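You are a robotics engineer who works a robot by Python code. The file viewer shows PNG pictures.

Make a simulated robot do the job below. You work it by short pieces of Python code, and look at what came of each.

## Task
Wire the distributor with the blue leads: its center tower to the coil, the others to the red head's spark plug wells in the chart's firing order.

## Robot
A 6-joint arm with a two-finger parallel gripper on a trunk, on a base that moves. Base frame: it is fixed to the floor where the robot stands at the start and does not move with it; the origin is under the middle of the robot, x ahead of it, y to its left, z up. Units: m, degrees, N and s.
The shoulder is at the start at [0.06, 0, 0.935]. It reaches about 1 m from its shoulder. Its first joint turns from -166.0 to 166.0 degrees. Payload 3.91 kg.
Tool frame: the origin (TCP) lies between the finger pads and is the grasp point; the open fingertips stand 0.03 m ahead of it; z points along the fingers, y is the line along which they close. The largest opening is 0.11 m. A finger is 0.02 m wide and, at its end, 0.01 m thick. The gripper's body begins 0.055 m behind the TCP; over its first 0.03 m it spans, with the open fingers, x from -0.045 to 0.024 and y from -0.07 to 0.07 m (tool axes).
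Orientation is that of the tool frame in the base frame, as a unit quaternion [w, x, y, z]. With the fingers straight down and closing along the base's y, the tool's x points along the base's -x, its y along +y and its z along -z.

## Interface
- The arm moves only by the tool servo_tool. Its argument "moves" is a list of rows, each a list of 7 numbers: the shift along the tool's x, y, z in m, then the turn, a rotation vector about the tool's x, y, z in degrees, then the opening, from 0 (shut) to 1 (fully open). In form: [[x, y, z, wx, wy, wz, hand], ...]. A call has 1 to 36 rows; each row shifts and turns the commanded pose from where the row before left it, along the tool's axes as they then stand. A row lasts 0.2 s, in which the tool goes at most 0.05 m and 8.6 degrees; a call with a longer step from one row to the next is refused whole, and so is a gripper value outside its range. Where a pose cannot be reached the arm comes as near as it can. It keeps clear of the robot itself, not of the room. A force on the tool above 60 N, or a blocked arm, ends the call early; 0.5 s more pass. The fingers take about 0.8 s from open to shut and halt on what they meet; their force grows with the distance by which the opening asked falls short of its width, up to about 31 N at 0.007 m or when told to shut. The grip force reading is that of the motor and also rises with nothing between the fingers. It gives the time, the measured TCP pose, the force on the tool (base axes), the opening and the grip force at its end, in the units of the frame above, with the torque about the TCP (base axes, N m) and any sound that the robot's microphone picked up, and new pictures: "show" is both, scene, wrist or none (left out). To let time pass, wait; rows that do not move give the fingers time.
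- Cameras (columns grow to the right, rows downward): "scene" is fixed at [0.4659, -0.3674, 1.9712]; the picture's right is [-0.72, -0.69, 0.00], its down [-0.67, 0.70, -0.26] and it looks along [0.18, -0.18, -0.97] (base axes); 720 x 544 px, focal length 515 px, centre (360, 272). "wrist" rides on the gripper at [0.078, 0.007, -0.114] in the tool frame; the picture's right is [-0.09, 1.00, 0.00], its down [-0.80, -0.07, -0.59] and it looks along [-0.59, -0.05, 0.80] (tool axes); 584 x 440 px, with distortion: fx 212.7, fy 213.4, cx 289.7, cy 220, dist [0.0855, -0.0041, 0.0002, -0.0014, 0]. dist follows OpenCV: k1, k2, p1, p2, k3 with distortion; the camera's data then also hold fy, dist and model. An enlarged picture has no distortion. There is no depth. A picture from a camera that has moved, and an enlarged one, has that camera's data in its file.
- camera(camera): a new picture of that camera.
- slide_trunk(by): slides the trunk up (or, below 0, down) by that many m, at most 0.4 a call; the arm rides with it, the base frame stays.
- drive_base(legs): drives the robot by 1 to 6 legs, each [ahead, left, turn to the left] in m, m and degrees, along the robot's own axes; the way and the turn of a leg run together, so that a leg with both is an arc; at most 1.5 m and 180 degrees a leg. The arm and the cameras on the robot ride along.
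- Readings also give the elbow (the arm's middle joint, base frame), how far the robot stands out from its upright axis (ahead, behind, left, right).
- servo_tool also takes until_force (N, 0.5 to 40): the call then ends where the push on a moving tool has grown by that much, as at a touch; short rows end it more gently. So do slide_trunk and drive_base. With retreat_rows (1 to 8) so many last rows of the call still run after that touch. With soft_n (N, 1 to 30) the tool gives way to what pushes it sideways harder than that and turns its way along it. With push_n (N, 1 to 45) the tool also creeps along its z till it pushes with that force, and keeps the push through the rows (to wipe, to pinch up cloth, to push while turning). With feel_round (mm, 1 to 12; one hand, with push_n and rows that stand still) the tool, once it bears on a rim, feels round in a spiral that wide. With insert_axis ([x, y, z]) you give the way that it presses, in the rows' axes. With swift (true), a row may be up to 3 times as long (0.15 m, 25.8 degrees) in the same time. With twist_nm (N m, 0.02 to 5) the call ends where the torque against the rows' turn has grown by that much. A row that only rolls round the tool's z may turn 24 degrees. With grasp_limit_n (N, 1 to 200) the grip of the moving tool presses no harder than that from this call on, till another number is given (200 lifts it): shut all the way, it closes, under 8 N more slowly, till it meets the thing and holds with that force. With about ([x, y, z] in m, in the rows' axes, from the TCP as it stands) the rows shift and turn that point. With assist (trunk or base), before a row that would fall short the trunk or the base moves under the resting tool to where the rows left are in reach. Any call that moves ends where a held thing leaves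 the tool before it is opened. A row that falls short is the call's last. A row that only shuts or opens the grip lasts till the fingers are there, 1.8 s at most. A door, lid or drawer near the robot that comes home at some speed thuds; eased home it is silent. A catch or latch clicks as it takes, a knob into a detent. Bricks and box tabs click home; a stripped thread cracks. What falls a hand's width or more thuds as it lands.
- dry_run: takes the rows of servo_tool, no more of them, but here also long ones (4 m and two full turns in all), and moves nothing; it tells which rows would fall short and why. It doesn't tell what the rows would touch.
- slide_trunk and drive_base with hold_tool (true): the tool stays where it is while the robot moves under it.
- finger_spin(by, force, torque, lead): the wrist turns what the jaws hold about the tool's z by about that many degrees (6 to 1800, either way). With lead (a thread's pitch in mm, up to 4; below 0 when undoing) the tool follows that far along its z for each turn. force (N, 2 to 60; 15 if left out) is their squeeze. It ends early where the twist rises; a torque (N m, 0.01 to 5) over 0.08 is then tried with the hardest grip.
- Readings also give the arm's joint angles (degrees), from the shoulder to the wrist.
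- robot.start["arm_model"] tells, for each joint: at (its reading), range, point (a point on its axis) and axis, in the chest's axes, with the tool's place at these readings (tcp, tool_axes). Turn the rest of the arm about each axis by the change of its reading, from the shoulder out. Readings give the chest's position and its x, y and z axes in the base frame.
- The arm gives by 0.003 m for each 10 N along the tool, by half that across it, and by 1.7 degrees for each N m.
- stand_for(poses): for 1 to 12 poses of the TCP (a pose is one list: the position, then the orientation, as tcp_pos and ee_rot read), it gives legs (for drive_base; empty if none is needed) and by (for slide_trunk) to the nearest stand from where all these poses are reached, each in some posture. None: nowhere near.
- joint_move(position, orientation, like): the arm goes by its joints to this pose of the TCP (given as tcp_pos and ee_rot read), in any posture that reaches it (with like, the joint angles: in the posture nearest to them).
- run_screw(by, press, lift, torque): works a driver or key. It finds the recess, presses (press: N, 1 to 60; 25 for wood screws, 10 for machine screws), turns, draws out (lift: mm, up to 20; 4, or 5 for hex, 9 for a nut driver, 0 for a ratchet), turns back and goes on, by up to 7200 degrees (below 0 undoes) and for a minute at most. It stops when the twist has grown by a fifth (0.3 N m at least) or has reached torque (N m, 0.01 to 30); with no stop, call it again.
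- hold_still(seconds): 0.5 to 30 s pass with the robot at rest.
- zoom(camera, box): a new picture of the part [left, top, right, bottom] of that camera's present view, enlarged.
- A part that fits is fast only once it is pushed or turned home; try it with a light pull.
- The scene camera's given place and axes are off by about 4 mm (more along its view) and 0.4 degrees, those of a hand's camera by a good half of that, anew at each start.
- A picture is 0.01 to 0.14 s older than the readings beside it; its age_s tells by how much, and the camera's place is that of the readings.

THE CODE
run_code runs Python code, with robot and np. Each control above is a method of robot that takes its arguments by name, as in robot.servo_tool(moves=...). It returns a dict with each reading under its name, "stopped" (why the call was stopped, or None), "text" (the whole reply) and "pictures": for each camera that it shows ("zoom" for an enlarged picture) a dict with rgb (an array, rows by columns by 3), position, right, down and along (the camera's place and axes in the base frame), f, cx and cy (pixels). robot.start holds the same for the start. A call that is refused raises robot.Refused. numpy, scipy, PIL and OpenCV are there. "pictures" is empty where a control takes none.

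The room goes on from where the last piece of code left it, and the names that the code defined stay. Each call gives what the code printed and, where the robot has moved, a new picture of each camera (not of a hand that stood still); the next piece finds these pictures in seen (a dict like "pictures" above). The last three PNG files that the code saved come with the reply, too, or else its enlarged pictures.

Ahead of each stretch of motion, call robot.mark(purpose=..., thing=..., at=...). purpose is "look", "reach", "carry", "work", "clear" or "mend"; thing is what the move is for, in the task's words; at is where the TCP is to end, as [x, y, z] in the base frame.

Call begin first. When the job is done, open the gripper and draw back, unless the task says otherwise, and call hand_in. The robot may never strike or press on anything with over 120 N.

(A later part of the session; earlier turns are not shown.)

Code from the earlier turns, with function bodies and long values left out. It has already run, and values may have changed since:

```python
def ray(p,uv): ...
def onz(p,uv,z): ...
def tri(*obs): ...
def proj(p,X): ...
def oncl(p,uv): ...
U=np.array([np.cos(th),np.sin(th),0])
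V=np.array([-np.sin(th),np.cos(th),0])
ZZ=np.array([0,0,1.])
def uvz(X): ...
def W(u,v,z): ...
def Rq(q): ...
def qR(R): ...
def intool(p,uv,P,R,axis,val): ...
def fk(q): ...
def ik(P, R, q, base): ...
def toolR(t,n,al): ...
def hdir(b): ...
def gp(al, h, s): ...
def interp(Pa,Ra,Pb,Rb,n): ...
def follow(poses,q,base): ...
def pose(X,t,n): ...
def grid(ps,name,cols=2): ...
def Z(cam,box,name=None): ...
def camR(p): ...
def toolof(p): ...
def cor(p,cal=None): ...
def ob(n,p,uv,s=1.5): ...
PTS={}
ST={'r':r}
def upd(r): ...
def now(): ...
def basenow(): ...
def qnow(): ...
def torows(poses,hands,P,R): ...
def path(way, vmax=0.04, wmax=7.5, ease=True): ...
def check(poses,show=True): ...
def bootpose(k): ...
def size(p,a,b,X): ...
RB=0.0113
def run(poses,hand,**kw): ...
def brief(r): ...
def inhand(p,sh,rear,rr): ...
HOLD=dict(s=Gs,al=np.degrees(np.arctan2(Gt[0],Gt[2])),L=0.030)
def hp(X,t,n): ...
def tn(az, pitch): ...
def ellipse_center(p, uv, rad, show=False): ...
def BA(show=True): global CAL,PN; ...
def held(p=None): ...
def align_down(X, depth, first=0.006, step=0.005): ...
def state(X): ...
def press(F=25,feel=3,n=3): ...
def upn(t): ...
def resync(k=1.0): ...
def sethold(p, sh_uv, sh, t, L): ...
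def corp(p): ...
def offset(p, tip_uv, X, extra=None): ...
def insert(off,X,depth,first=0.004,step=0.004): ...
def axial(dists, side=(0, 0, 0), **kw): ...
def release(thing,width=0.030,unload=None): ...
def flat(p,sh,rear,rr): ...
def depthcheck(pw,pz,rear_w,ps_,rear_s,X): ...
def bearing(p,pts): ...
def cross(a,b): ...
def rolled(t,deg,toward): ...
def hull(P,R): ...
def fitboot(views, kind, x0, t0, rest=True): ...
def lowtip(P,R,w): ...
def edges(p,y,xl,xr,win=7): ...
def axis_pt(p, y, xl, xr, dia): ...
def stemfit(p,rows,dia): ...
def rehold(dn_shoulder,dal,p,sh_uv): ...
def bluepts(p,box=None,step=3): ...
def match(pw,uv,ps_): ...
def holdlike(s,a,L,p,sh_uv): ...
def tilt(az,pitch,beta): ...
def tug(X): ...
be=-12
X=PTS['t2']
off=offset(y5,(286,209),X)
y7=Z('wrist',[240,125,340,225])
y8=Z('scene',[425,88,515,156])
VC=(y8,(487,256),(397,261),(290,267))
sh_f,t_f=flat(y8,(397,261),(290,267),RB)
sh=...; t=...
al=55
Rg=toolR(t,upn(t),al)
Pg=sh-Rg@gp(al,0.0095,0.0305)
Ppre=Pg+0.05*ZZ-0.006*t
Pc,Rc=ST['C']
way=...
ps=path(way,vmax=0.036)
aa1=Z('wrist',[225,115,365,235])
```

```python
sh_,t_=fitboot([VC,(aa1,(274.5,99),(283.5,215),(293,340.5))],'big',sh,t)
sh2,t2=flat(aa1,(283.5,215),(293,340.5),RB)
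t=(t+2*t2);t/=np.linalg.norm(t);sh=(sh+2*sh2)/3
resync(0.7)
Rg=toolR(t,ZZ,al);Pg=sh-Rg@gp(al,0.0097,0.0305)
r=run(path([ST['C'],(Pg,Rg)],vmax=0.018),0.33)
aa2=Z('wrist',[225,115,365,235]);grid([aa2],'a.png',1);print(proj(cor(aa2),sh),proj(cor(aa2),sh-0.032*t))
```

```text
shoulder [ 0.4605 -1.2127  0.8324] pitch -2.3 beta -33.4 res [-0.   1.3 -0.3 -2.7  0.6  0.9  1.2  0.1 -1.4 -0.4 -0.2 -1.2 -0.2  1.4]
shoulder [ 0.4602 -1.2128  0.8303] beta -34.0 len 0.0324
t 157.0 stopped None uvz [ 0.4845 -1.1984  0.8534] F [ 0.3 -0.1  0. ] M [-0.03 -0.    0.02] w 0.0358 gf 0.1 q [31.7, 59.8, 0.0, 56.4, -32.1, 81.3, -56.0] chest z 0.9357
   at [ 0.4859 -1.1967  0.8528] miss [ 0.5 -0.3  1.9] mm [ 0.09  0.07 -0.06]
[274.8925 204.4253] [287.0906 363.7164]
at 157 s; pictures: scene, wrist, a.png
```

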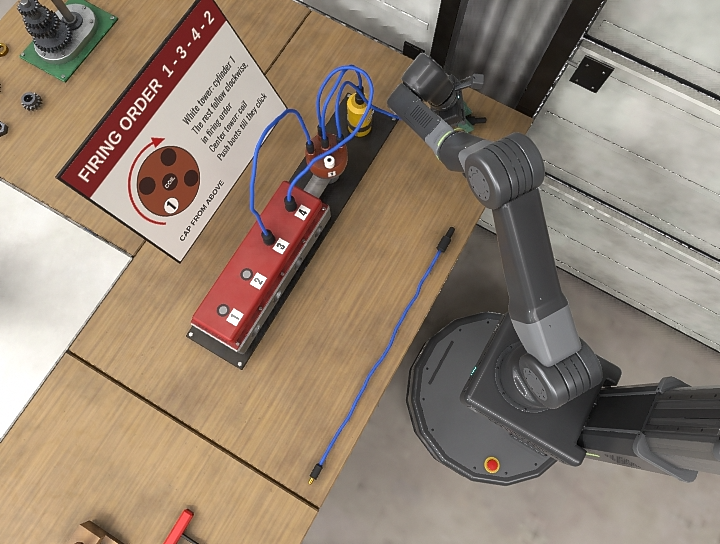

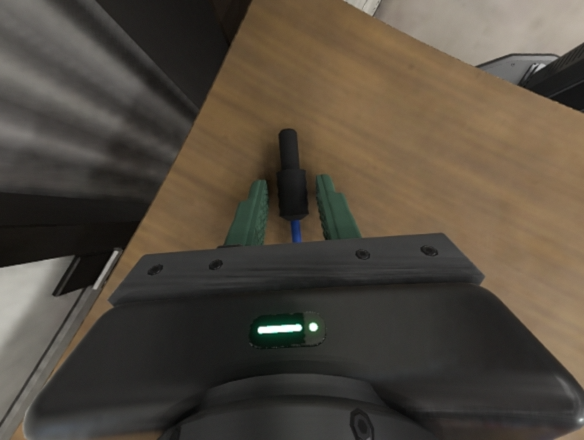

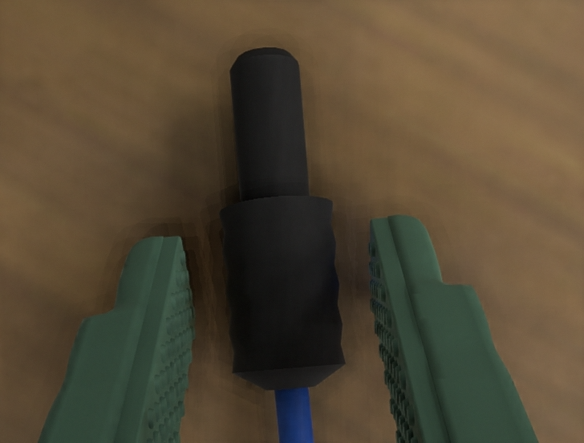

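```python
Pc,Rc=ST['C'];Pn=Pc-0.002*ZZ
r=run([(Pn,Rc)]*5,[0.31,0,0,0,0])
aa3=Z('wrist',[225,115,365,235]);grid([aa3],'a.png',1)
```

```text
t 158.5 stopped None uvz [ 0.4846 -1.1979  0.8509] F [0.6 0.3 0.2] M [0.04 0.03 0.  ] w 0.0201 gf 30.9 q [31.7, 60.0, 0.0, 56.3, -32.1, 81.2, -56.0] chest z 0.9357
    ['mean force: [0.37, -0.12, 0.06]']
   at [ 0.486  -1.1982  0.8505] miss [ 0.6 -1.8  1.6] mm [-0.   -0.   -0.17]
at 159 s; pictures: scene, wrist, a.png
```

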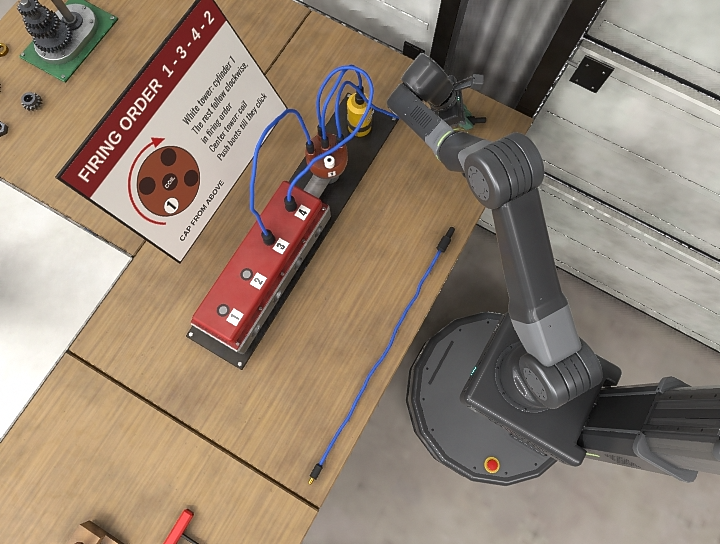

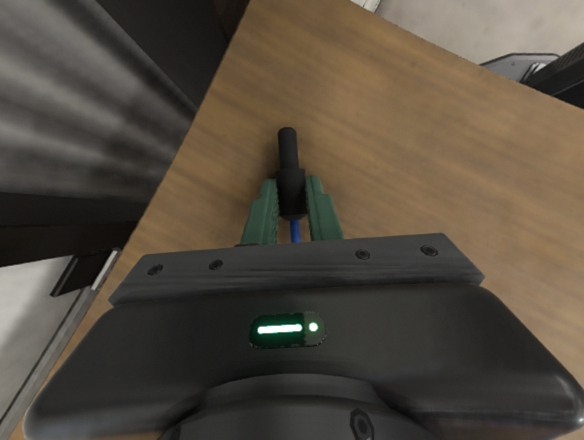

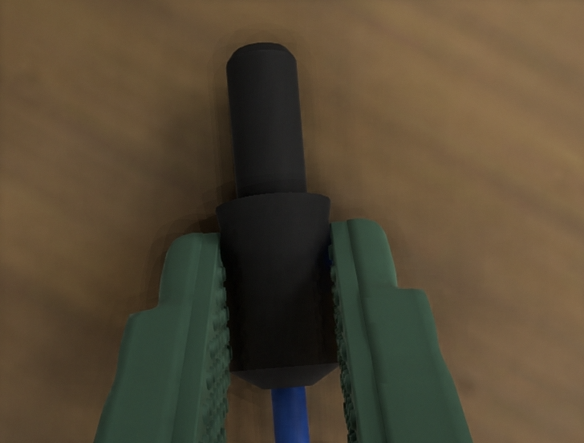

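```python
sethold(aa3,(273,202),sh,t,0.030)
resync(0.6)
X=PTS['w2'];be=72
way=[ST['C'],hp(W(0.455,-1.185,0.91),*tn(-30,10)),hp(W(0.41,-1.0,0.99),*tn(-5,28)),hp(W(0.44,-0.76,1.02),*tn(35,46)),hp(W(0.595,-0.60,1.015),*tn(65,70)),hp(X+0.052*ZZ+0.022*hdir(20),*tn(be,87)),hp(X+0.039*ZZ,*tn(be,90))]
ps=path(way,vmax=0.04);o=check(ps);print(min(hull(*p)[:,1].min() for p in ps))
robot.mark(purpose='carry',thing='blue lead for cylinder 2, plug boot to well 2',at=hp(X,*tn(be,90))[0].round(3).tolist())
r=run(ps,0);state(X)
bb1=Z('wrist',[225,85,365,205]);bb2=Z('scene',[200,232,290,300]);grid([bb1],'a.png',1);grid([bb2],'b.png',1)
```

```text
hold [0.0136 0.0004 0.0342] alpha 55.0 tip clearance 0.0053 depth 0.0101
rows 25 qend [-33.  56.  50. -52.  92. 111.] min [-34.   9.  50. -52.  70. -59.] max [ 32.  59.  93.  -0.  93. 111.] step [ 7.  7.  7.  6.  5. 15.] err 0.0001
-1.2531689523668634
t 164.7 stopped None uvz [ 0.6891 -0.5654  1.0049] F [ 0.2 -0.6 -0.7] M [ 0.07 -0.01 -0.03] w 0.0201 gf 31.7 q [-32.9, 55.1, 0.0, 51.1, -52.7, 92.1, 111.6] chest z 0.9358
   at [ 0.6895 -0.5638  1.0041] miss [-2.1  0.1 -1. ] mm [ 0.02 -0.28  0.08]
   shoulder rel socket mm [-2.  -0.1 38.1] tip [-2.  -0.2  8.1] axis [ 0.0024 -0.0044 -1.    ]
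at 165 s; pictures: scene, wrist, a.png, b.png
```

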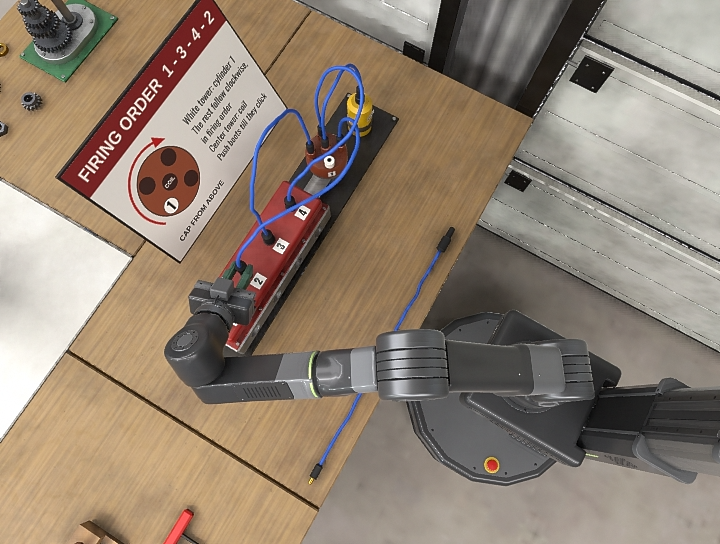

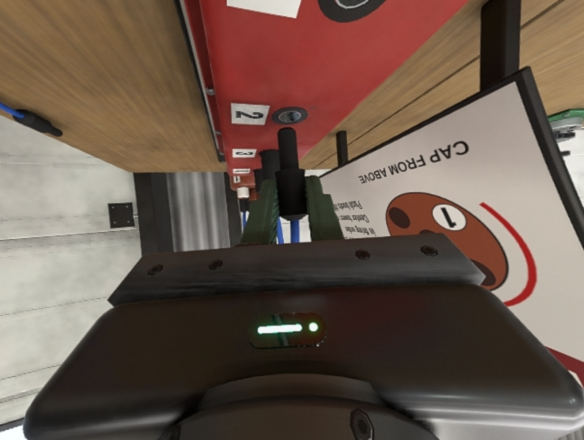

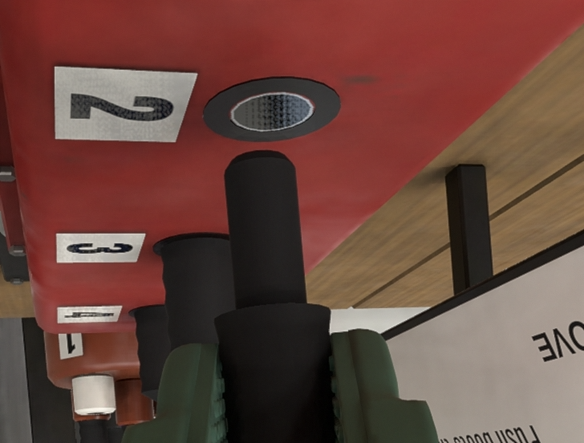

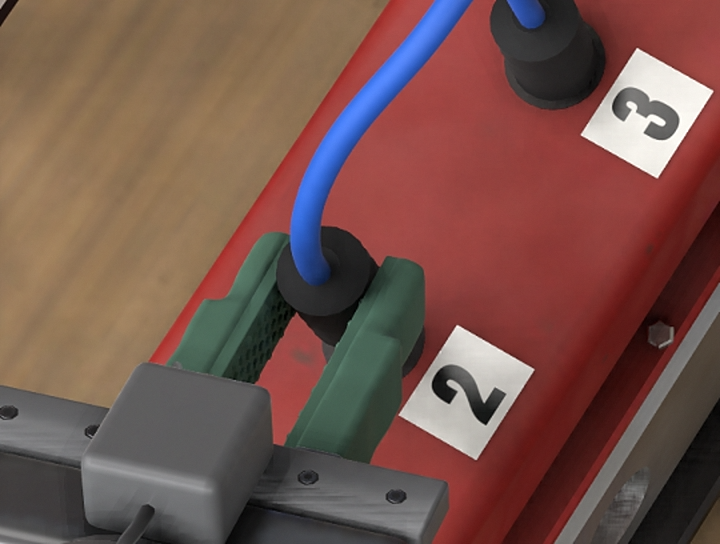

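```python
e=ellipse_center(bb1,(273,111),(41,19,-4));print(e[0],e[2]);ob('w2',bb1,e[0],1)
BA(['w1','w2']);X=PTS['w2'];state(X)
off=offset(bb1,(259,157),X)
dc=depthcheck(bb1,aa3,(285,368),bb2,(323,271),X)
rowsC=[(y,224+(y-172)*0.085,296+(y-172)*0.08) for y in range(176,296,10)]
pts=stemfit(bb1,rowsC,0.01387);a=np.radians(HOLD['al']);ta=np.array([np.sin(a),0,np.cos(a)]);n=np.array([np.cos(a),0,-np.sin(a)])
print(((pts-HOLD['s'])@ta*1000).round(0),((pts-HOLD['s'])@n*1000).round(1))
```

```text
[271.8898 111.9231] 72
w1 [ 0.6975 -0.4953  0.9352] sd [0.5 0.5 0.5]
w2 [ 0.6985 -0.5829  0.9352] sd [0.5 0.5 0.5]
cal {'scene': array([ 0.001 ,  0.0001, -0.0065, -0.0005,  0.0046, -0.0075]), 'wrist': array([-0.001 ,  0.0009, -0.0006,  0.0013, -0.003 ,  0.0055])} cost 33.7 321
pose noise rms [0.3845 0.2765 0.1897 0.8615 1.2196 0.4481]
big residuals mm [('Cbn', 'wrist', array([ 0.8, -1.5])), ('Cpn', 'wrist', array([-1.3, -0.3])), ('Bpn', 'wrist', array([-1. , -0.8])), ('Eps', 'scene', array([ 0.2, -0.9])), ('D2r', 'scene', array([-0.2,  1.1])), ('t2', 'wrist', array([ 1.3, -0.1])), ('tc', 'wrist', array([-1.2,  0.1])), ('fing', '', array([-1.1,  0.5])), ('fing', '', array([-1.1,  0.9])), ('fing', '', array([-1.1,  0.1]))]
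   shoulder rel socket mm [-2.4 -0.1 38.3] tip [-2.3 -0.3  8.3] axis [ 0.0024 -0.0044 -1.    ]
tip rel socket mm [-3.09 -0.57  8.49]
rear by two views [-3.21 -0.26 71.23] [0.0001 0.0001]
[26. 24. 22. 20. 18. 16. 14. 13. 11.  9.  7.  5.] [ 0.1  0.5  0.3  0.3  0.4  0.4  2.9 -0.1 -0.4 -0.9 -0.9 -0.4]
at 165 s; pictures: none, as the robot has not moved
```

```python
robot.mark(purpose='work',thing='blue lead, push plug boot into well 2',at=hp(X,*tn(be,90))[0].round(3).tolist())
r=run(insert(off,X,-0.010,first=0.003,step=0.004),0,until_force=26);state(X)
bb3=Z('wrist',[225,115,365,235]);grid([bb3],'a.png',1)
```

```text
t 167.8 stopped None uvz [ 0.6921 -0.5634  0.9641] F [-5.5 -1.  18.7] M [-0.33  0.14 -0.15] w 0.0201 gf 30.9 q [-32.7, 58.2, 0.0, 52.1, -52.8, 90.1, 114.8] chest z 0.9359
    ['heard: snap']
   at [ 0.6924 -0.5635  0.9635] miss [-2.4  0.1  6.7] mm [ 0.42 -0.85  0.1 ]
   shoulder rel socket mm [ 0.3 -0.1 -2.3] tip [  0.3  -0.4 -32.2] axis [-0.0005 -0.0106 -0.9999]
at 168 s; pictures: scene, wrist, a.png
```

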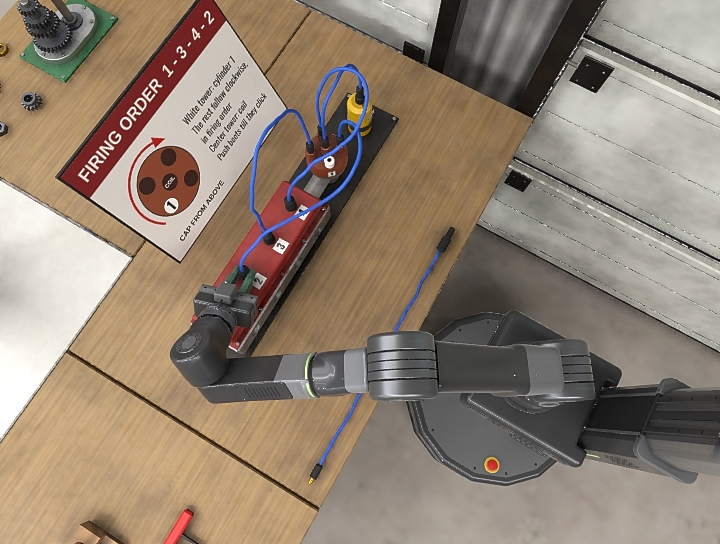

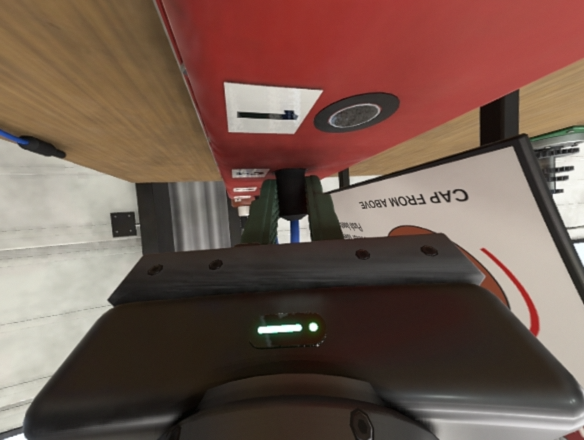

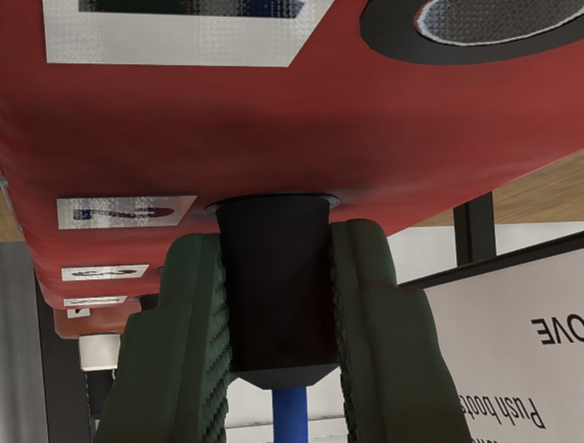

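```python
r=tug(X)
cc1=Z('scene',[235,55,425,245]);cc2=Z('scene',[400,205,490,273]);cc3=Z('scene',[275,440,365,508]);grid([cc1],'b.png',1);grid([cc2,cc3],'a.png',2)
```

```text
t 168.9 stopped stopped in row 3: the force on the tool changed by as much as was asked; the commanded pose now lies on the row's line, as far along as the tool got uvz [ 0.6924 -0.5633  0.9641] F [-5.5 -1.   1.8] M [-0.01  0.08 -0.11] w 0.0201 gf 30.9 q [-32.7, 58.2, 0.0, 52.1, -52.6, 90.4, 114.6] chest z 0.9346
    ["stopped in row 3: the force on the tool changed by as much as was asked; the commanded pose now lies on the row's line, as far along as the tool got"]
   shoulder rel socket mm [-0.5  0.1 -1.2] tip [ -0.6  -0.3 -31.2] axis [-0.0062 -0.0117 -0.9999]
at 169 s; pictures: scene, wrist, b.png, a.png
```

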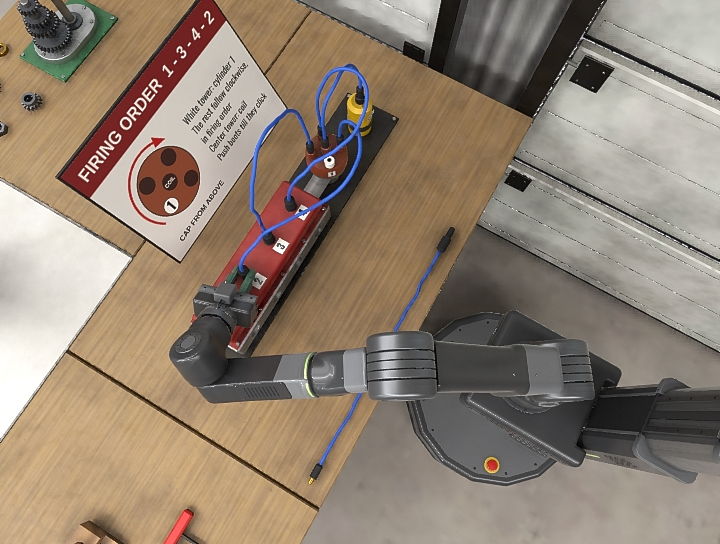

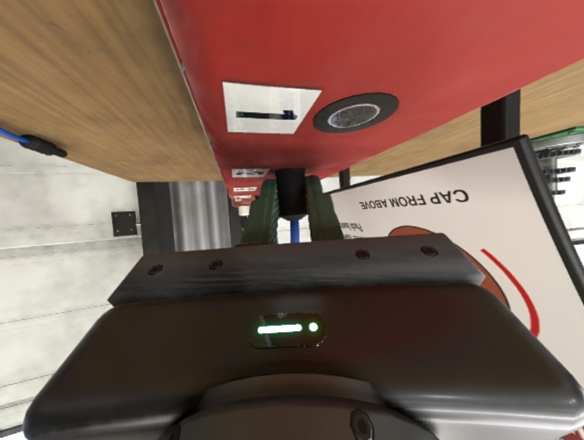

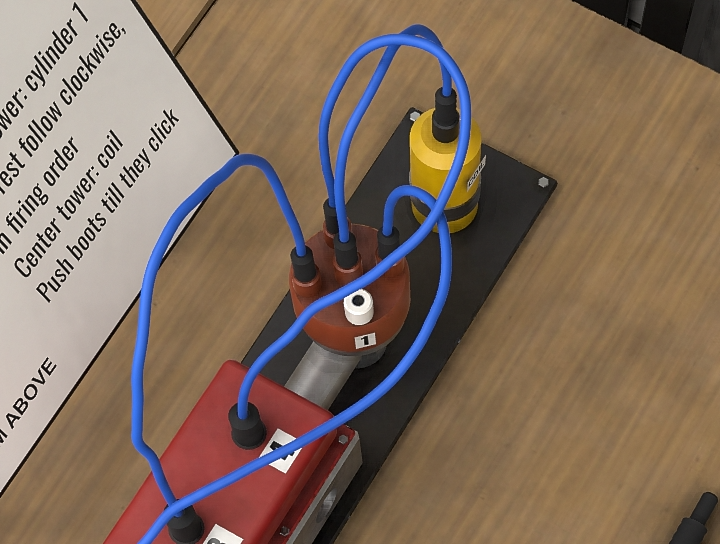

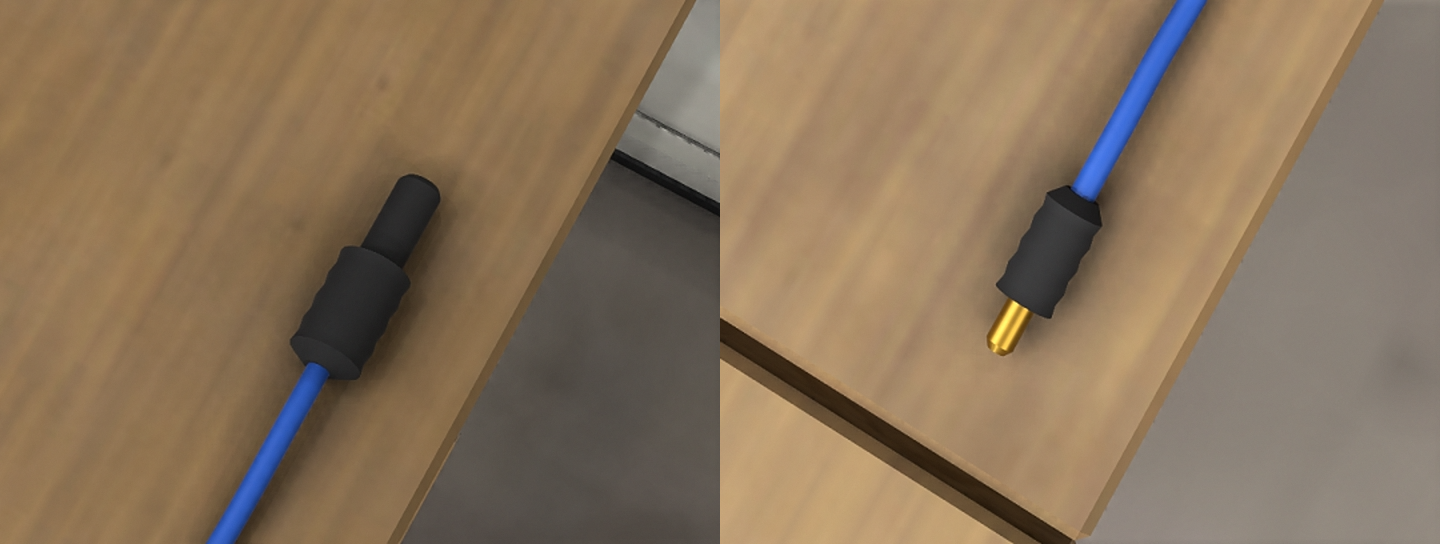

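```python
r=axial([-0.001,-0.0012,-0.0012,0,0,0],side=W(-0.001,0,0));state(X)
cc4=Z('wrist',[225,115,365,235]);grid([cc4],'a.png',1)
```

```text
t 170.2 stopped None uvz [ 0.6927 -0.5651  0.9657] F [-4.6  3.9 -4.2] M [ 0.13  0.12 -0.11] w 0.0201 gf 31.6 q [-32.5, 57.6, 0.0, 52.6, -52.0, 89.6, 114.3] chest z 0.935
    ['mean force: [-5.16, 1.58, -3.54]']
   shoulder rel socket mm [ 1.  -1.6 -0.1] tip [  0.8  -1.5 -30.1] axis [-0.0097  0.0029 -0.9999]
at 170 s; pictures: scene, wrist, a.png
```

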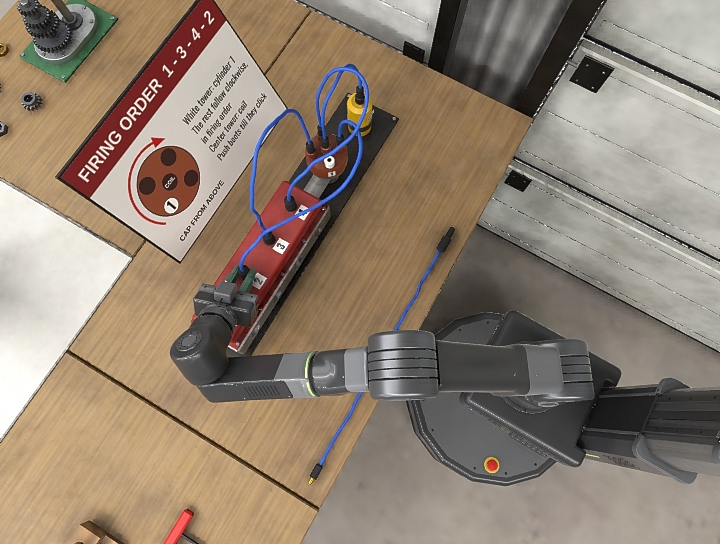

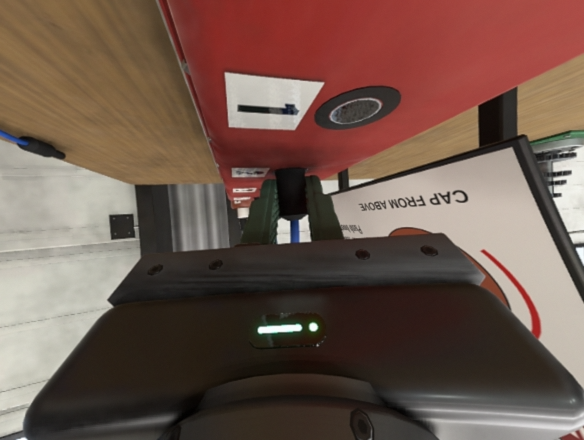

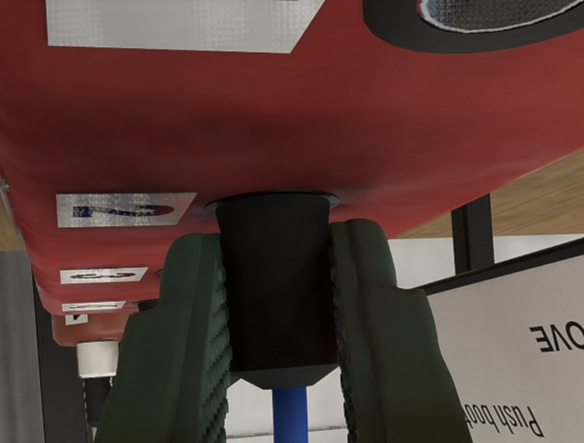

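```python
sh,t=flat(cc2,(375,266.5),(325.5,358.5),RB)
al=55
Rg=toolR(t,ZZ,al);Pg=sh-Rg@gp(al,0.0097,0.0305);Ppre=Pg+0.05*ZZ-0.008*t
release('plug boot in well 2',0.034)
Pc,Rc=ST['C']
way=[(Pc,Rc),(Pc-0.05*Rc[:,2],Rc),(W(0.55,-0.56,1.02),toolR(*tn(35,50),55)),(W(0.41,-0.74,0.97),toolR(*tn(-45,16),55)),(Ppre,Rg)]
ps=path(way,vmax=0.042);o=check(ps)
print(robot.dry_run(moves=torows(ps+[(Pg,Rg)],[0.34]*(len(ps)+1),*ST['C']))['text'])
robot.mark(purpose='reach',thing='blue lead for cylinder 1, plug boot',at=Pg.round(3).tolist())
r=run(ps,0.34)
dd1=Z('wrist',[225,115,365,235]);grid([dd1],'a.png',1)
```

```text
shoulder [ 0.3751 -0.9053  0.8303] beta -91.3 len 0.0323
t 171.4 stopped None uvz [ 0.6941 -0.5656  0.9639] F [ 0.  -0.8  0.1] M [-0.01  0.01  0.02] w 0.0342 gf 0.0 q [-32.5, 57.7, 0.0, 52.6, -52.5, 89.4, 114.8] chest z 0.9351
rows 29 qend [ -5.  20. 122. -47.  51. -51.] min [-37.  19.  48. -52.  51. -51.] max [ -5.  58. 122.   5.  95. 114.] step [2. 7. 8. 7. 6. 9.] err 0.0
every row is in reach
t 178.1 stopped None uvz [ 0.3737 -0.8655  0.9005] F [ 0.1 -0.   0. ] M [-0.04  0.01 -0.02] w 0.0371 gf 0.0 q [-5.3, 20.3, 0.0, 122.3, -47.4, 50.9, -51.1] chest z 0.9359
   at [ 0.3739 -0.8658  0.8991] miss [-0.4  1.  -1.8] mm [ 0.27 -0.15  0.03]
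at 178 s; pictures: scene, wrist, a.png
```

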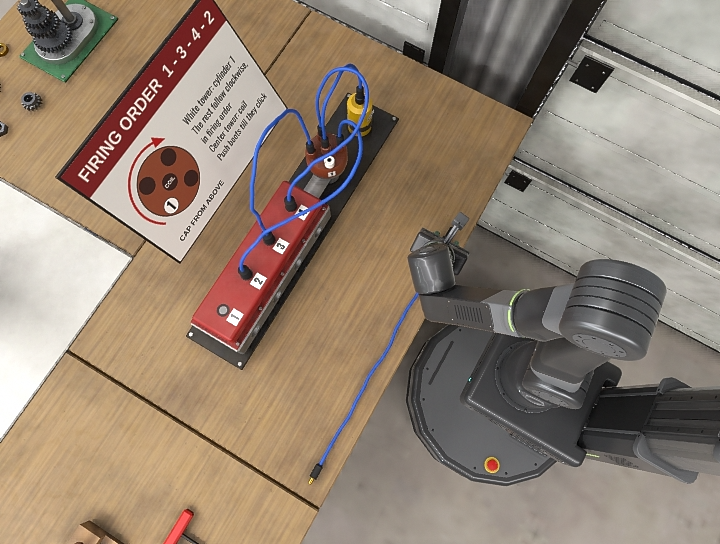

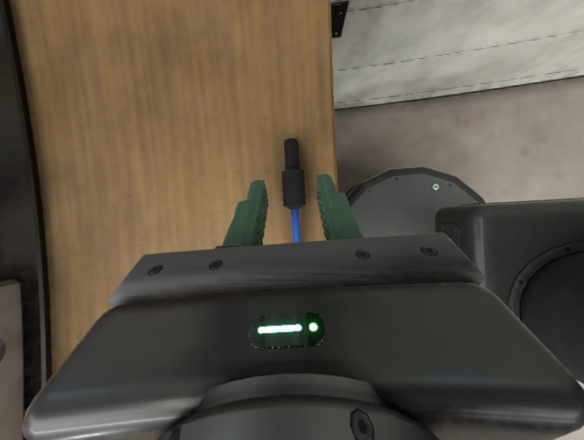

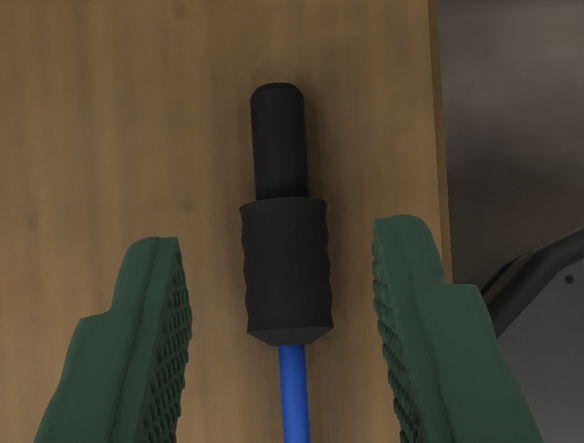

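```python
sh2,t2=flat(dd1,(283,204.5),(290.5,330),RB)
t=(t+2*t2);t/=np.linalg.norm(t);sh=(sh+2*sh2)/3
resync(0.5)
Rg=toolR(t,ZZ,al);Pg=sh-Rg@gp(al,0.0100,0.0305)
r=run(path([ST['C'],(Pg,Rg)],vmax=0.018),0.33)
dd2=Z('wrist',[225,115,365,235]);grid([dd2],'a.png',1);print(proj(cor(dd2),sh),proj(cor(dd2),sh-0.032*t))
```

```text
shoulder [ 0.374  -0.9056  0.8303] beta -90.4 len 0.0323
t 179.4 stopped None uvz [ 0.3714 -0.8746  0.8502] F [-0.7  1.3  2.8] M [-0.03 -0.03  0.01] w 0.0372 gf 0.1 q [-2.5, 27.8, 0.0, 125.6, -56.5, 43.3, -40.7] chest z 0.9359
   at [ 0.3739 -0.8732  0.8505] miss [-0.1  1.8 -0.1] mm [ 0.27 -0.08 -0.09]
[271.4211 193.9846] [283.4685 355.8027]
at 179 s; pictures: scene, wrist, a.png
```

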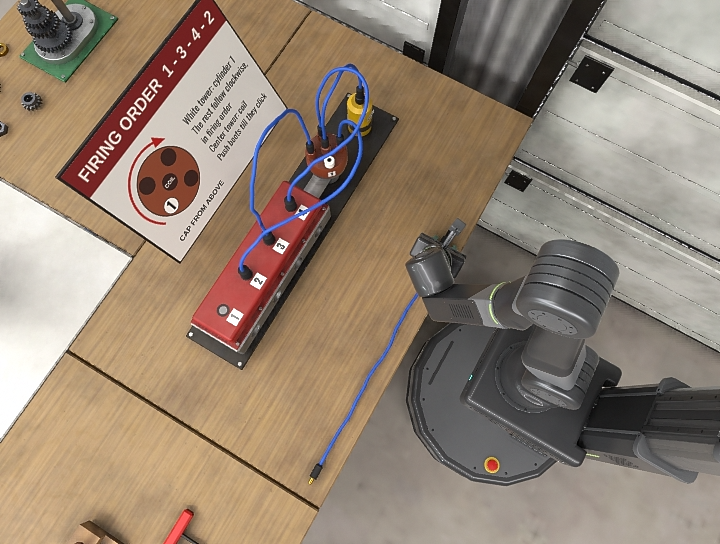

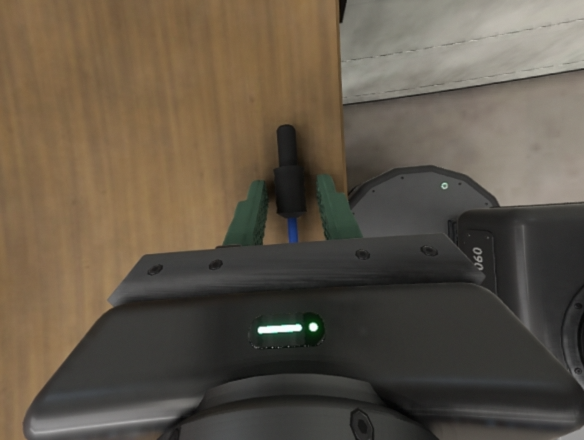

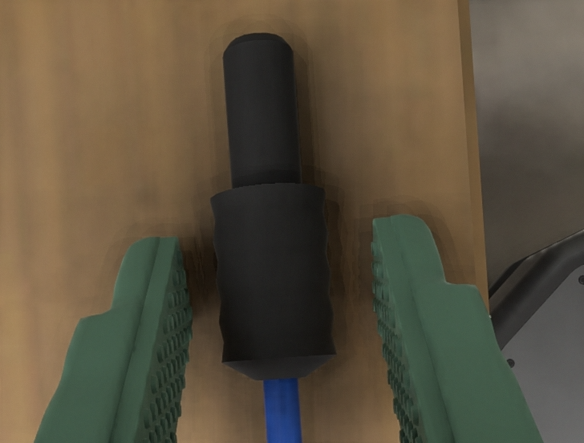

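```python
Pc,Rc=ST['C'];Pn=Pc+0.0015*ZZ+0.0015*t-0.0013*Rc[:,1]
r=run([(Pn,Rc)]*5,[0.32,0,0,0,0])
dd3=Z('wrist',[225,115,365,235]);grid([dd3],'a.png',1)
```

```text
t 181.1 stopped None uvz [ 0.3749 -0.8761  0.8507] F [ 0.5 -0.6  1.6] M [ 0.   -0.03  0.  ] w 0.0202 gf 30.7 q [-2.3, 27.9, 0.0, 125.3, -56.4, 43.4, -41.1] chest z 0.9359
    ['mean force: [-0.13, -0.17, 0.14]']
   at [ 0.374  -0.8743  0.8512] miss [-1.3  2.2 -0.9] mm [ 0.2  -0.08 -0.1 ]
at 181 s; pictures: scene, wrist, a.png
```

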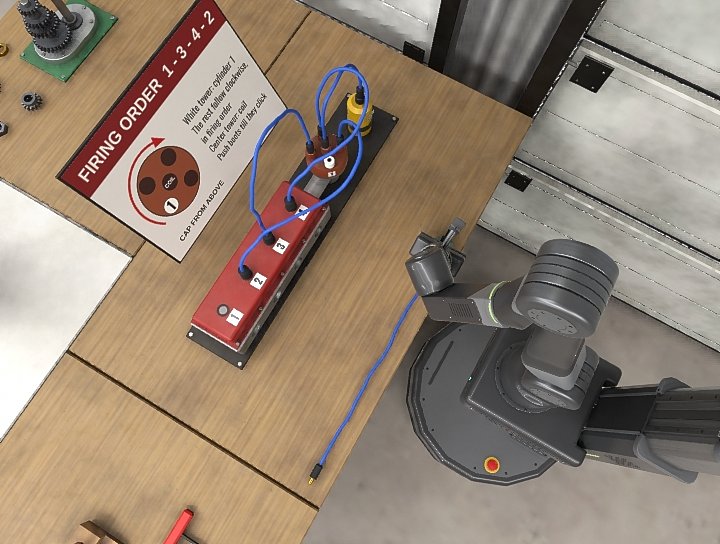

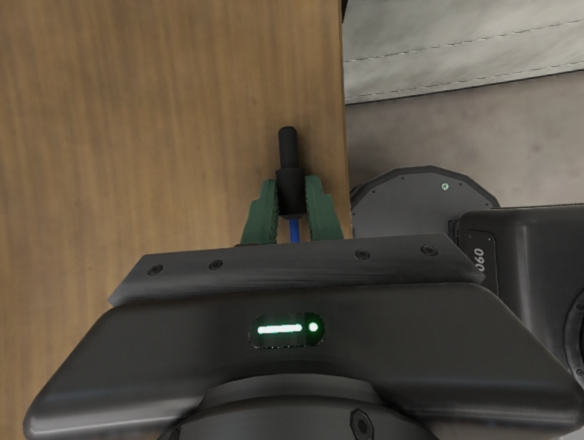

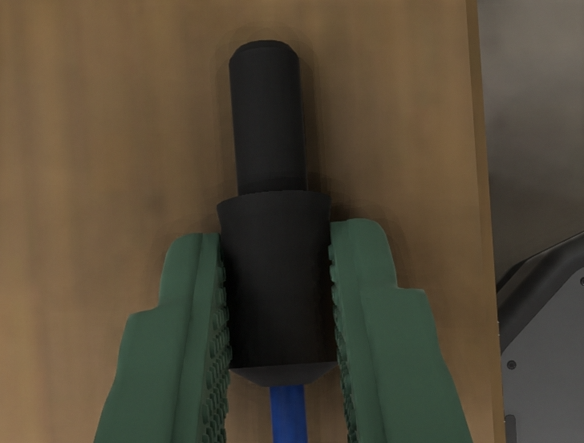

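```python
sethold(dd3,(273.5,199),sh,t,0.030)
X=PTS['w1']
for b_ in (-45,-38,-32,-25,-5,5):
    print(b_,[ik(*hp(X+dz*ZZ,*tn(b_,90)),[-20,40,75,40 if b_<-20 else -80,25,-50 if b_<-20 else 100],basenow())[0].round(0) for dz in (0.04,0)])
```

```text
hold [0.0138 0.0004 0.0352] alpha 55.1 tip clearance 0.0061 depth 0.0094
-45 [array([-16.,  35.,  71.,  48.,  32., -61.]), array([-16.,  38.,  73.,  55.,  30., -69.])]
-38 [array([-19.,  34.,  74.,  41.,  24., -50.]), array([-19.,  36.,  76.,  49.,  22., -59.])]
-32 [array([-22.,  33.,  77.,  29.,  17., -33.]), array([-22.,  36.,  78.,  38.,  14., -44.])]
-25 [array([-26.,  33.,  82.,  -2.,   9.,   3.]), array([-26.,  36.,  86.,  -8.,   3.,   8.])]
-5 [array([-27.,  35.,  90., -83.,  17.,  96.]), array([ -24.,   38.,   92., -103.,   16.,  115.])]
5 [array([-31.,  37.,  87., -77.,  29.,  97.]), array([-29.,  40.,  89., -88.,  27., 109.])]
at 181 s; pictures: none, as the robot has not moved
```

```python
be=-35;resync(0.6)
way=[ST['C'],hp(W(0.377,-0.906,0.91),*tn(-90,8)),hp(W(0.425,-0.865,1.0),*tn(-84,26)),hp(W(0.525,-0.66,1.03),*tn(-60,56)),hp(W(0.645,-0.50,1.0),*tn(-38,84)),hp(X+0.039*ZZ,*tn(be,90))]
ps=path(way,vmax=0.04);o=check(ps)
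robot.mark(purpose='carry',thing='blue lead for cylinder 1, plug boot to well 1',at=hp(X,*tn(be,90))[0].round(3).tolist())
r=run(ps,0);state(X)
ee1=Z('wrist',[225,85,365,205]);ee2=Z('scene',[175,268,265,336]);grid([ee1],'a.png',1);grid([ee2],'b.png',1)
```

```text
rows 19 qend [-21.  33.  75.  36.  21. -43.] min [-22.  12.  75. -51.  21. -85.] max [  3.  33. 124.  36.  81. -33.] step [ 3.  6.  8. 10. 10. 12.] err 0.0001
t 185.4 stopped None uvz [ 0.6819 -0.5089  1.004 ] F [-0.8 -0.5 -0.5] M [-0.03 -0.01  0.01] w 0.0202 gf 30.5 q [-20.8, 33.5, 0.0, 75.2, 34.8, 20.8, -41.2] chest z 0.9347
   at [ 0.6823 -0.5083  1.0049] miss [ 1.8 -0.7 -0.7] mm [0.25 0.21 0.23]
   shoulder rel socket mm [ 1.7 -0.9 38.2] tip [ 1.6 -0.9  8.2] axis [-0.0035 -0.0014 -1.    ]
at 186 s; pictures: scene, wrist, a.png, b.png
```

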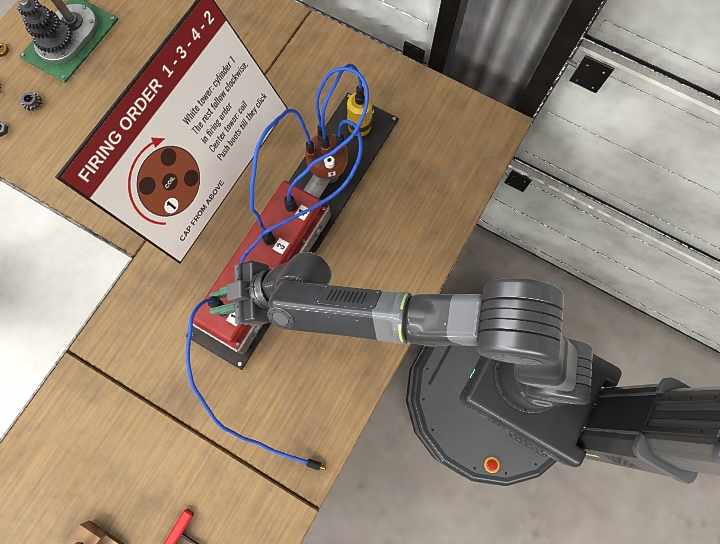

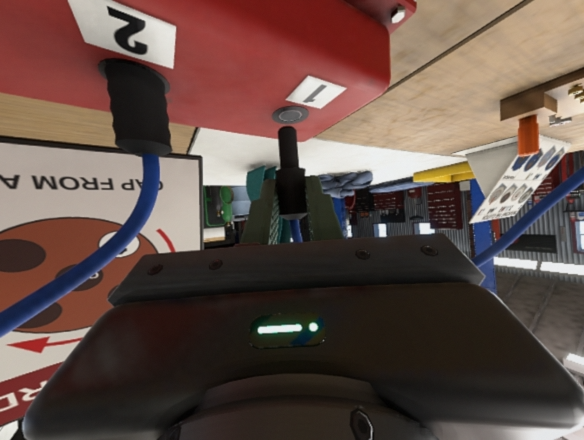

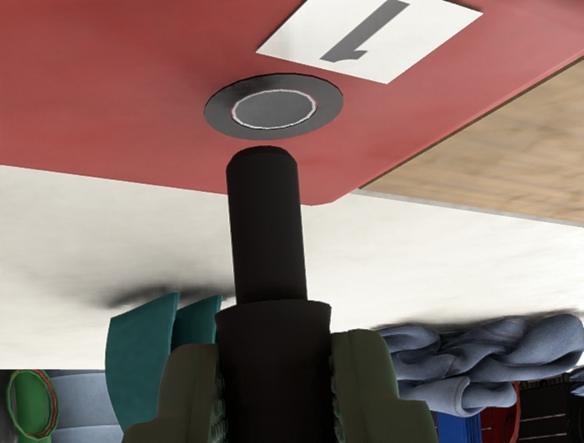

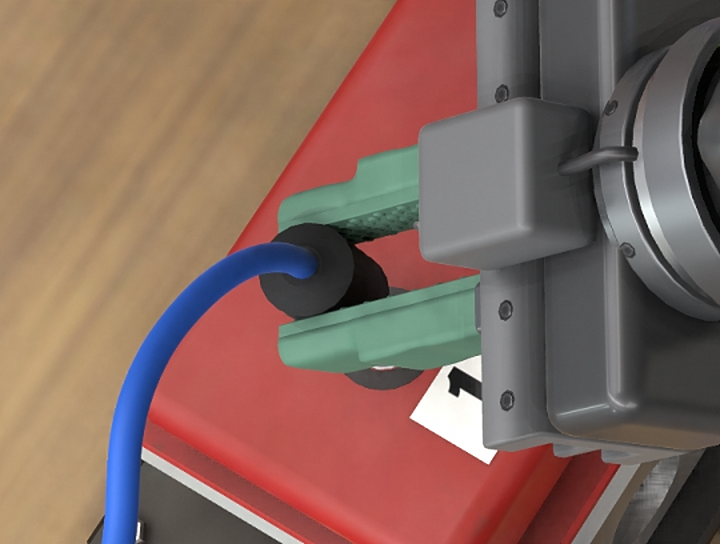

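```python
e=ellipse_center(ee1,(274,108),(41,19,-4));print(e[0],e[2]);ob('w1',ee1,e[0],1)
BA(['w1','t1']);X=PTS['w1'];state(X)
off=offset(ee1,(260.5,153),X)
dc=depthcheck(ee1,dd3,(285,364),ee2,(307,270),X)
rowsE=[(y,226+(y-168)*0.08,297+(y-168)*0.075) for y in range(172,292,10)]
pts=stemfit(ee1,rowsE,0.01387);a=np.radians(HOLD['al']);ta=np.array([np.sin(a),0,np.cos(a)]);n=np.array([np.cos(a),0,-np.sin(a)])
print(((pts-HOLD['s'])@ta*1000).round(0),((pts-HOLD['s'])@n*1000).round(1))
```

```text
[273.8473 109.2453] 72
t1 [ 0.6765 -0.884   0.9619] sd [0.4 0.4 0.4]
w1 [ 0.6972 -0.495   0.9352] sd [0.4 0.4 0.5]
cal {'scene': array([ 0.0013,  0.0005, -0.0067, -0.0002,  0.0044, -0.0078]), 'wrist': array([-0.0011,  0.0009, -0.0006,  0.0014, -0.0029,  0.0052])} cost 34.5 329
pose noise rms [0.3954 0.2718 0.185  0.8539 1.2169 0.446 ]
big residuals mm [('Cbn', 'wrist', array([ 0.6, -1.4])), ('Cpn', 'wrist', array([-1.3, -0.3])), ('Bpn', 'wrist', array([-1. , -0.8])), ('Eps', 'scene', array([ 0.2, -0.9])), ('D2r', 'scene', array([-0.3,  1.1])), ('t2', 'wrist', array([ 1.3, -0.1])), ('tc', 'wrist', array([-1.2,  0.1])), ('fing', '', array([-1. ,  0.5])), ('fing', '', array([-1. ,  0.9])), ('fing', '', array([-1. ,  0.1]))]
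   shoulder rel socket mm [ 2.  -1.1 38.1] tip [ 1.9 -1.2  8.1] axis [-0.0035 -0.0014 -1.    ]
tip rel socket mm [ 2.43 -2.2   7.74]
rear by two views [ 2.93 -2.28 70.56] [0.0002 0.0002]
[26. 24. 22. 20. 19. 17. 15. 13. 11.  9.  7.  5.] [0.7 1.  1.  0.9 0.7 0.7 0.9 0.7 0.4 0.5 0.9 1.1]
at 186 s; pictures: none, as the robot has not moved
```

```python
off=off+W(-0.0002,0.0001,0)
robot.mark(purpose='work',thing='blue lead, push plug boot into well 1',at=hp(X,*tn(be,90))[0].round(3).tolist())
r=run(insert(off,X,-0.009,first=0.003,step=0.004),0,until_force=26);state(X)
ee3=Z('wrist',[225,115,365,235]);grid([ee3],'a.png',1)
```

```text
t 188.6 stopped None uvz [ 0.6804 -0.5076  0.9645] F [ 1.9 -0.5 16.9] M [ 0.07 -0.22 -0.08] w 0.0202 gf 30.4 q [-20.2, 36.3, 0.0, 77.0, 46.9, 16.5, -54.3] chest z 0.9353
    ['heard: snap']
   at [ 0.6818 -0.5073  0.9647] miss [ 3.7 -1.7  5.9] mm [ 0.54 -0.86 -0.02]
   shoulder rel socket mm [ 2.2  0.1 -1.6] tip [  2.8   0.2 -31.6] axis [ 0.019   0.0052 -0.9998]
at 189 s; pictures: scene, wrist, a.png
```

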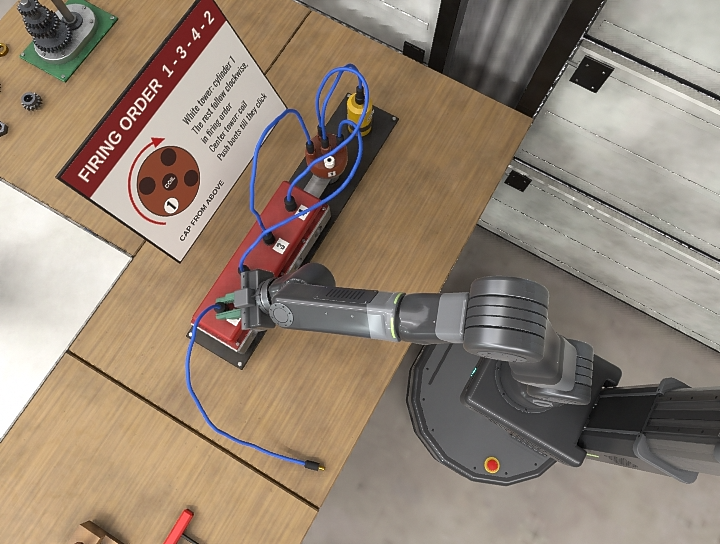

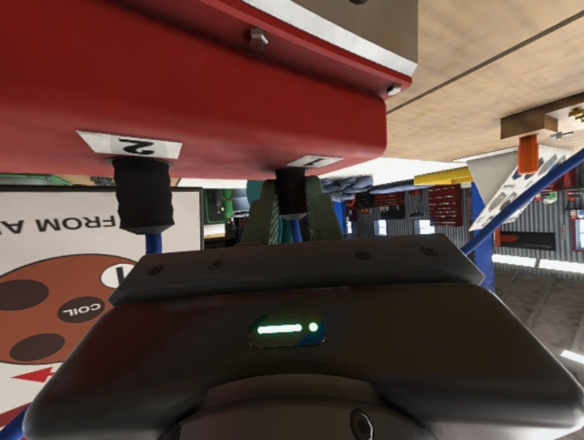

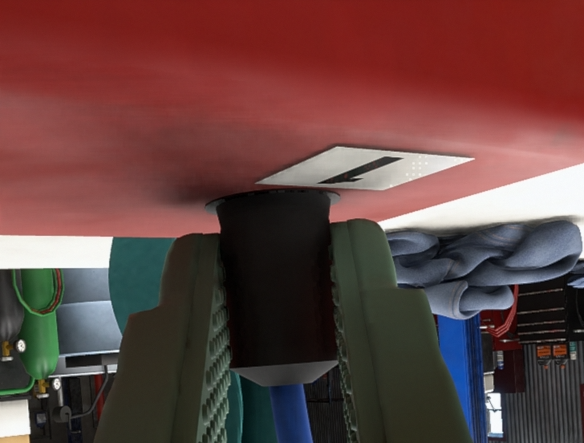

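```python
F0=ST['r']['wrist_force'][2];tot=(F0+5)/2150
r=axial([-tot/4]*4+[0,0,0],until_force=8);state(X)
ff1=Z('scene',[265,430,355,498]);grid([ff1],'b.png',1)
```

```text
t 190.2 stopped None uvz [ 0.6809 -0.5073  0.9648] F [ 4.6 -1.7 -4.4] M [-0.07 -0.22 -0.08] w 0.0202 gf 31.1 q [-20.5, 36.0, 0.0, 77.1, 44.1, 17.0, -51.3] chest z 0.9348
    ['mean force: [4.49, -0.34, -4.44]']
   shoulder rel socket mm [ 0.8  0.5 -1.7] tip [  1.    0.5 -31.7] axis [ 0.0061 -0.001  -1.    ]
at 190 s; pictures: scene, wrist, b.png
```

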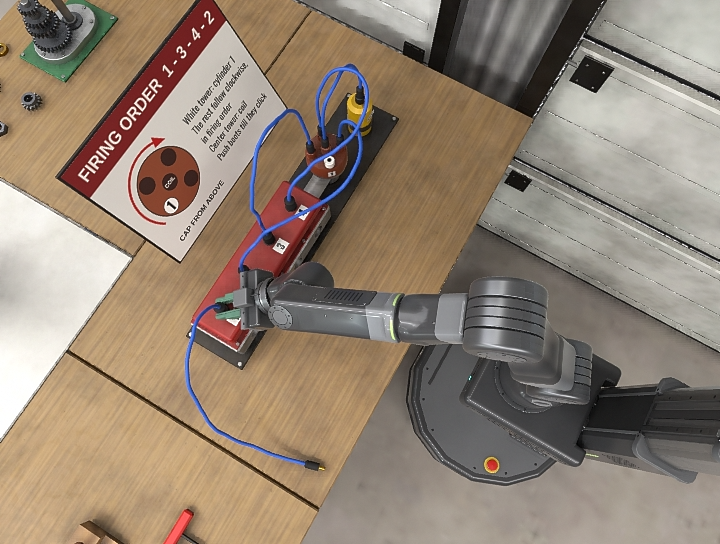

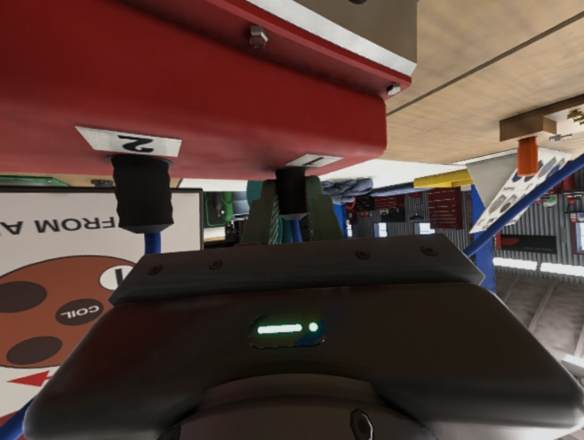

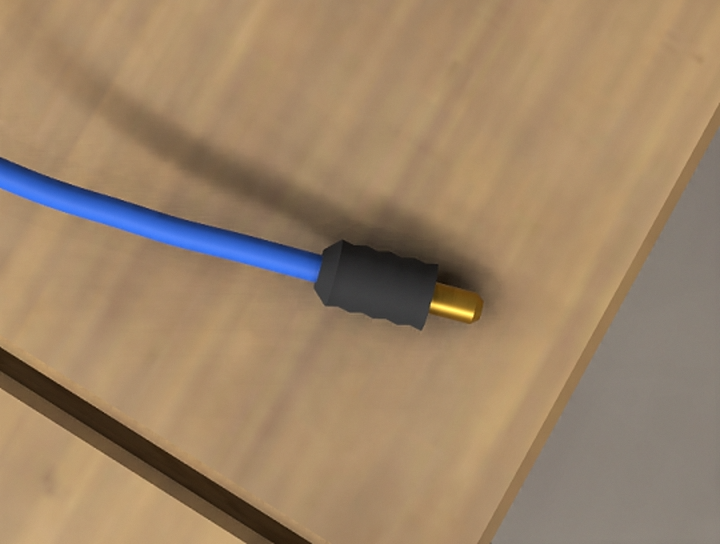

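```python
VE=(ff1,(481,306),(430,297),(336,273))
sh,t=fitboot([VE],'pin',W(0.375,-0.32,0.828),tn(-15,10)[0])
al=55
t_use=tn(np.degrees(np.arctan2(t@V,-t@U)),10)[0]
Rg=toolR(t_use,upn(t_use),al);Pg=sh-Rg@gp(al,0.0072,0.0295);Ppre=Pg+0.05*ZZ
release('plug boot in well 1',0.034)
Pc,Rc=ST['C']
way=[(Pc,Rc),(Pc-0.05*Rc[:,2],Rc),(W(0.53,-0.50,1.02),toolR(*tn(-28,52),55)),(W(0.42,-0.36,0.96),toolR(*tn(-18,16),55)),(Ppre,Rg)]
ps=path(way,vmax=0.04);o=check(ps)
robot.mark(purpose='reach',thing='blue lead for cylinder 1, pin boot',at=Pg.round(3).tolist())
r=run(ps,0.3)
gg1=Z('wrist',[225,115,365,235]);grid([gg1],'a.png',1)
```

```text
shoulder [ 0.3706 -0.3227  0.8268] pitch 19.8 beta -15.1 res [-0.  -1.3  0.5  1.  -0.4 -0.4  0.1  0. ]
t 191.7 stopped None uvz [ 0.6797 -0.5072  0.9656] F [-0.9  0.1  0.3] M [ 0.02 -0.    0.01] w 0.0339 gf 0.1 q [-20.3, 36.0, 0.0, 77.0, 44.3, 17.7, -51.5] chest z 0.9352
rows 16 qend [-52.  48.  59.  15.  93.  35.] min [-52.  23.  59.  -2.  18. -52.] max [-19.  48.  87.  45.  94.  35.] step [ 4.  5.  4. 20.  9. 22.] err 0.0001
t 195.3 stopped None uvz [ 0.3941 -0.3182  0.906 ] F [-0.6 -0.8  0. ] M [ 0.04 -0.05  0.01] w 0.0329 gf 0.0 q [-51.7, 47.6, 0.0, 59.4, 14.6, 93.3, 34.7] chest z 0.9345
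   at [ 0.3952 -0.3168  0.9061] miss [ 0.4 -0.6  1.4] mm [-0.08 -0.06  0.15]
at 195 s; pictures: scene, wrist, a.png
```

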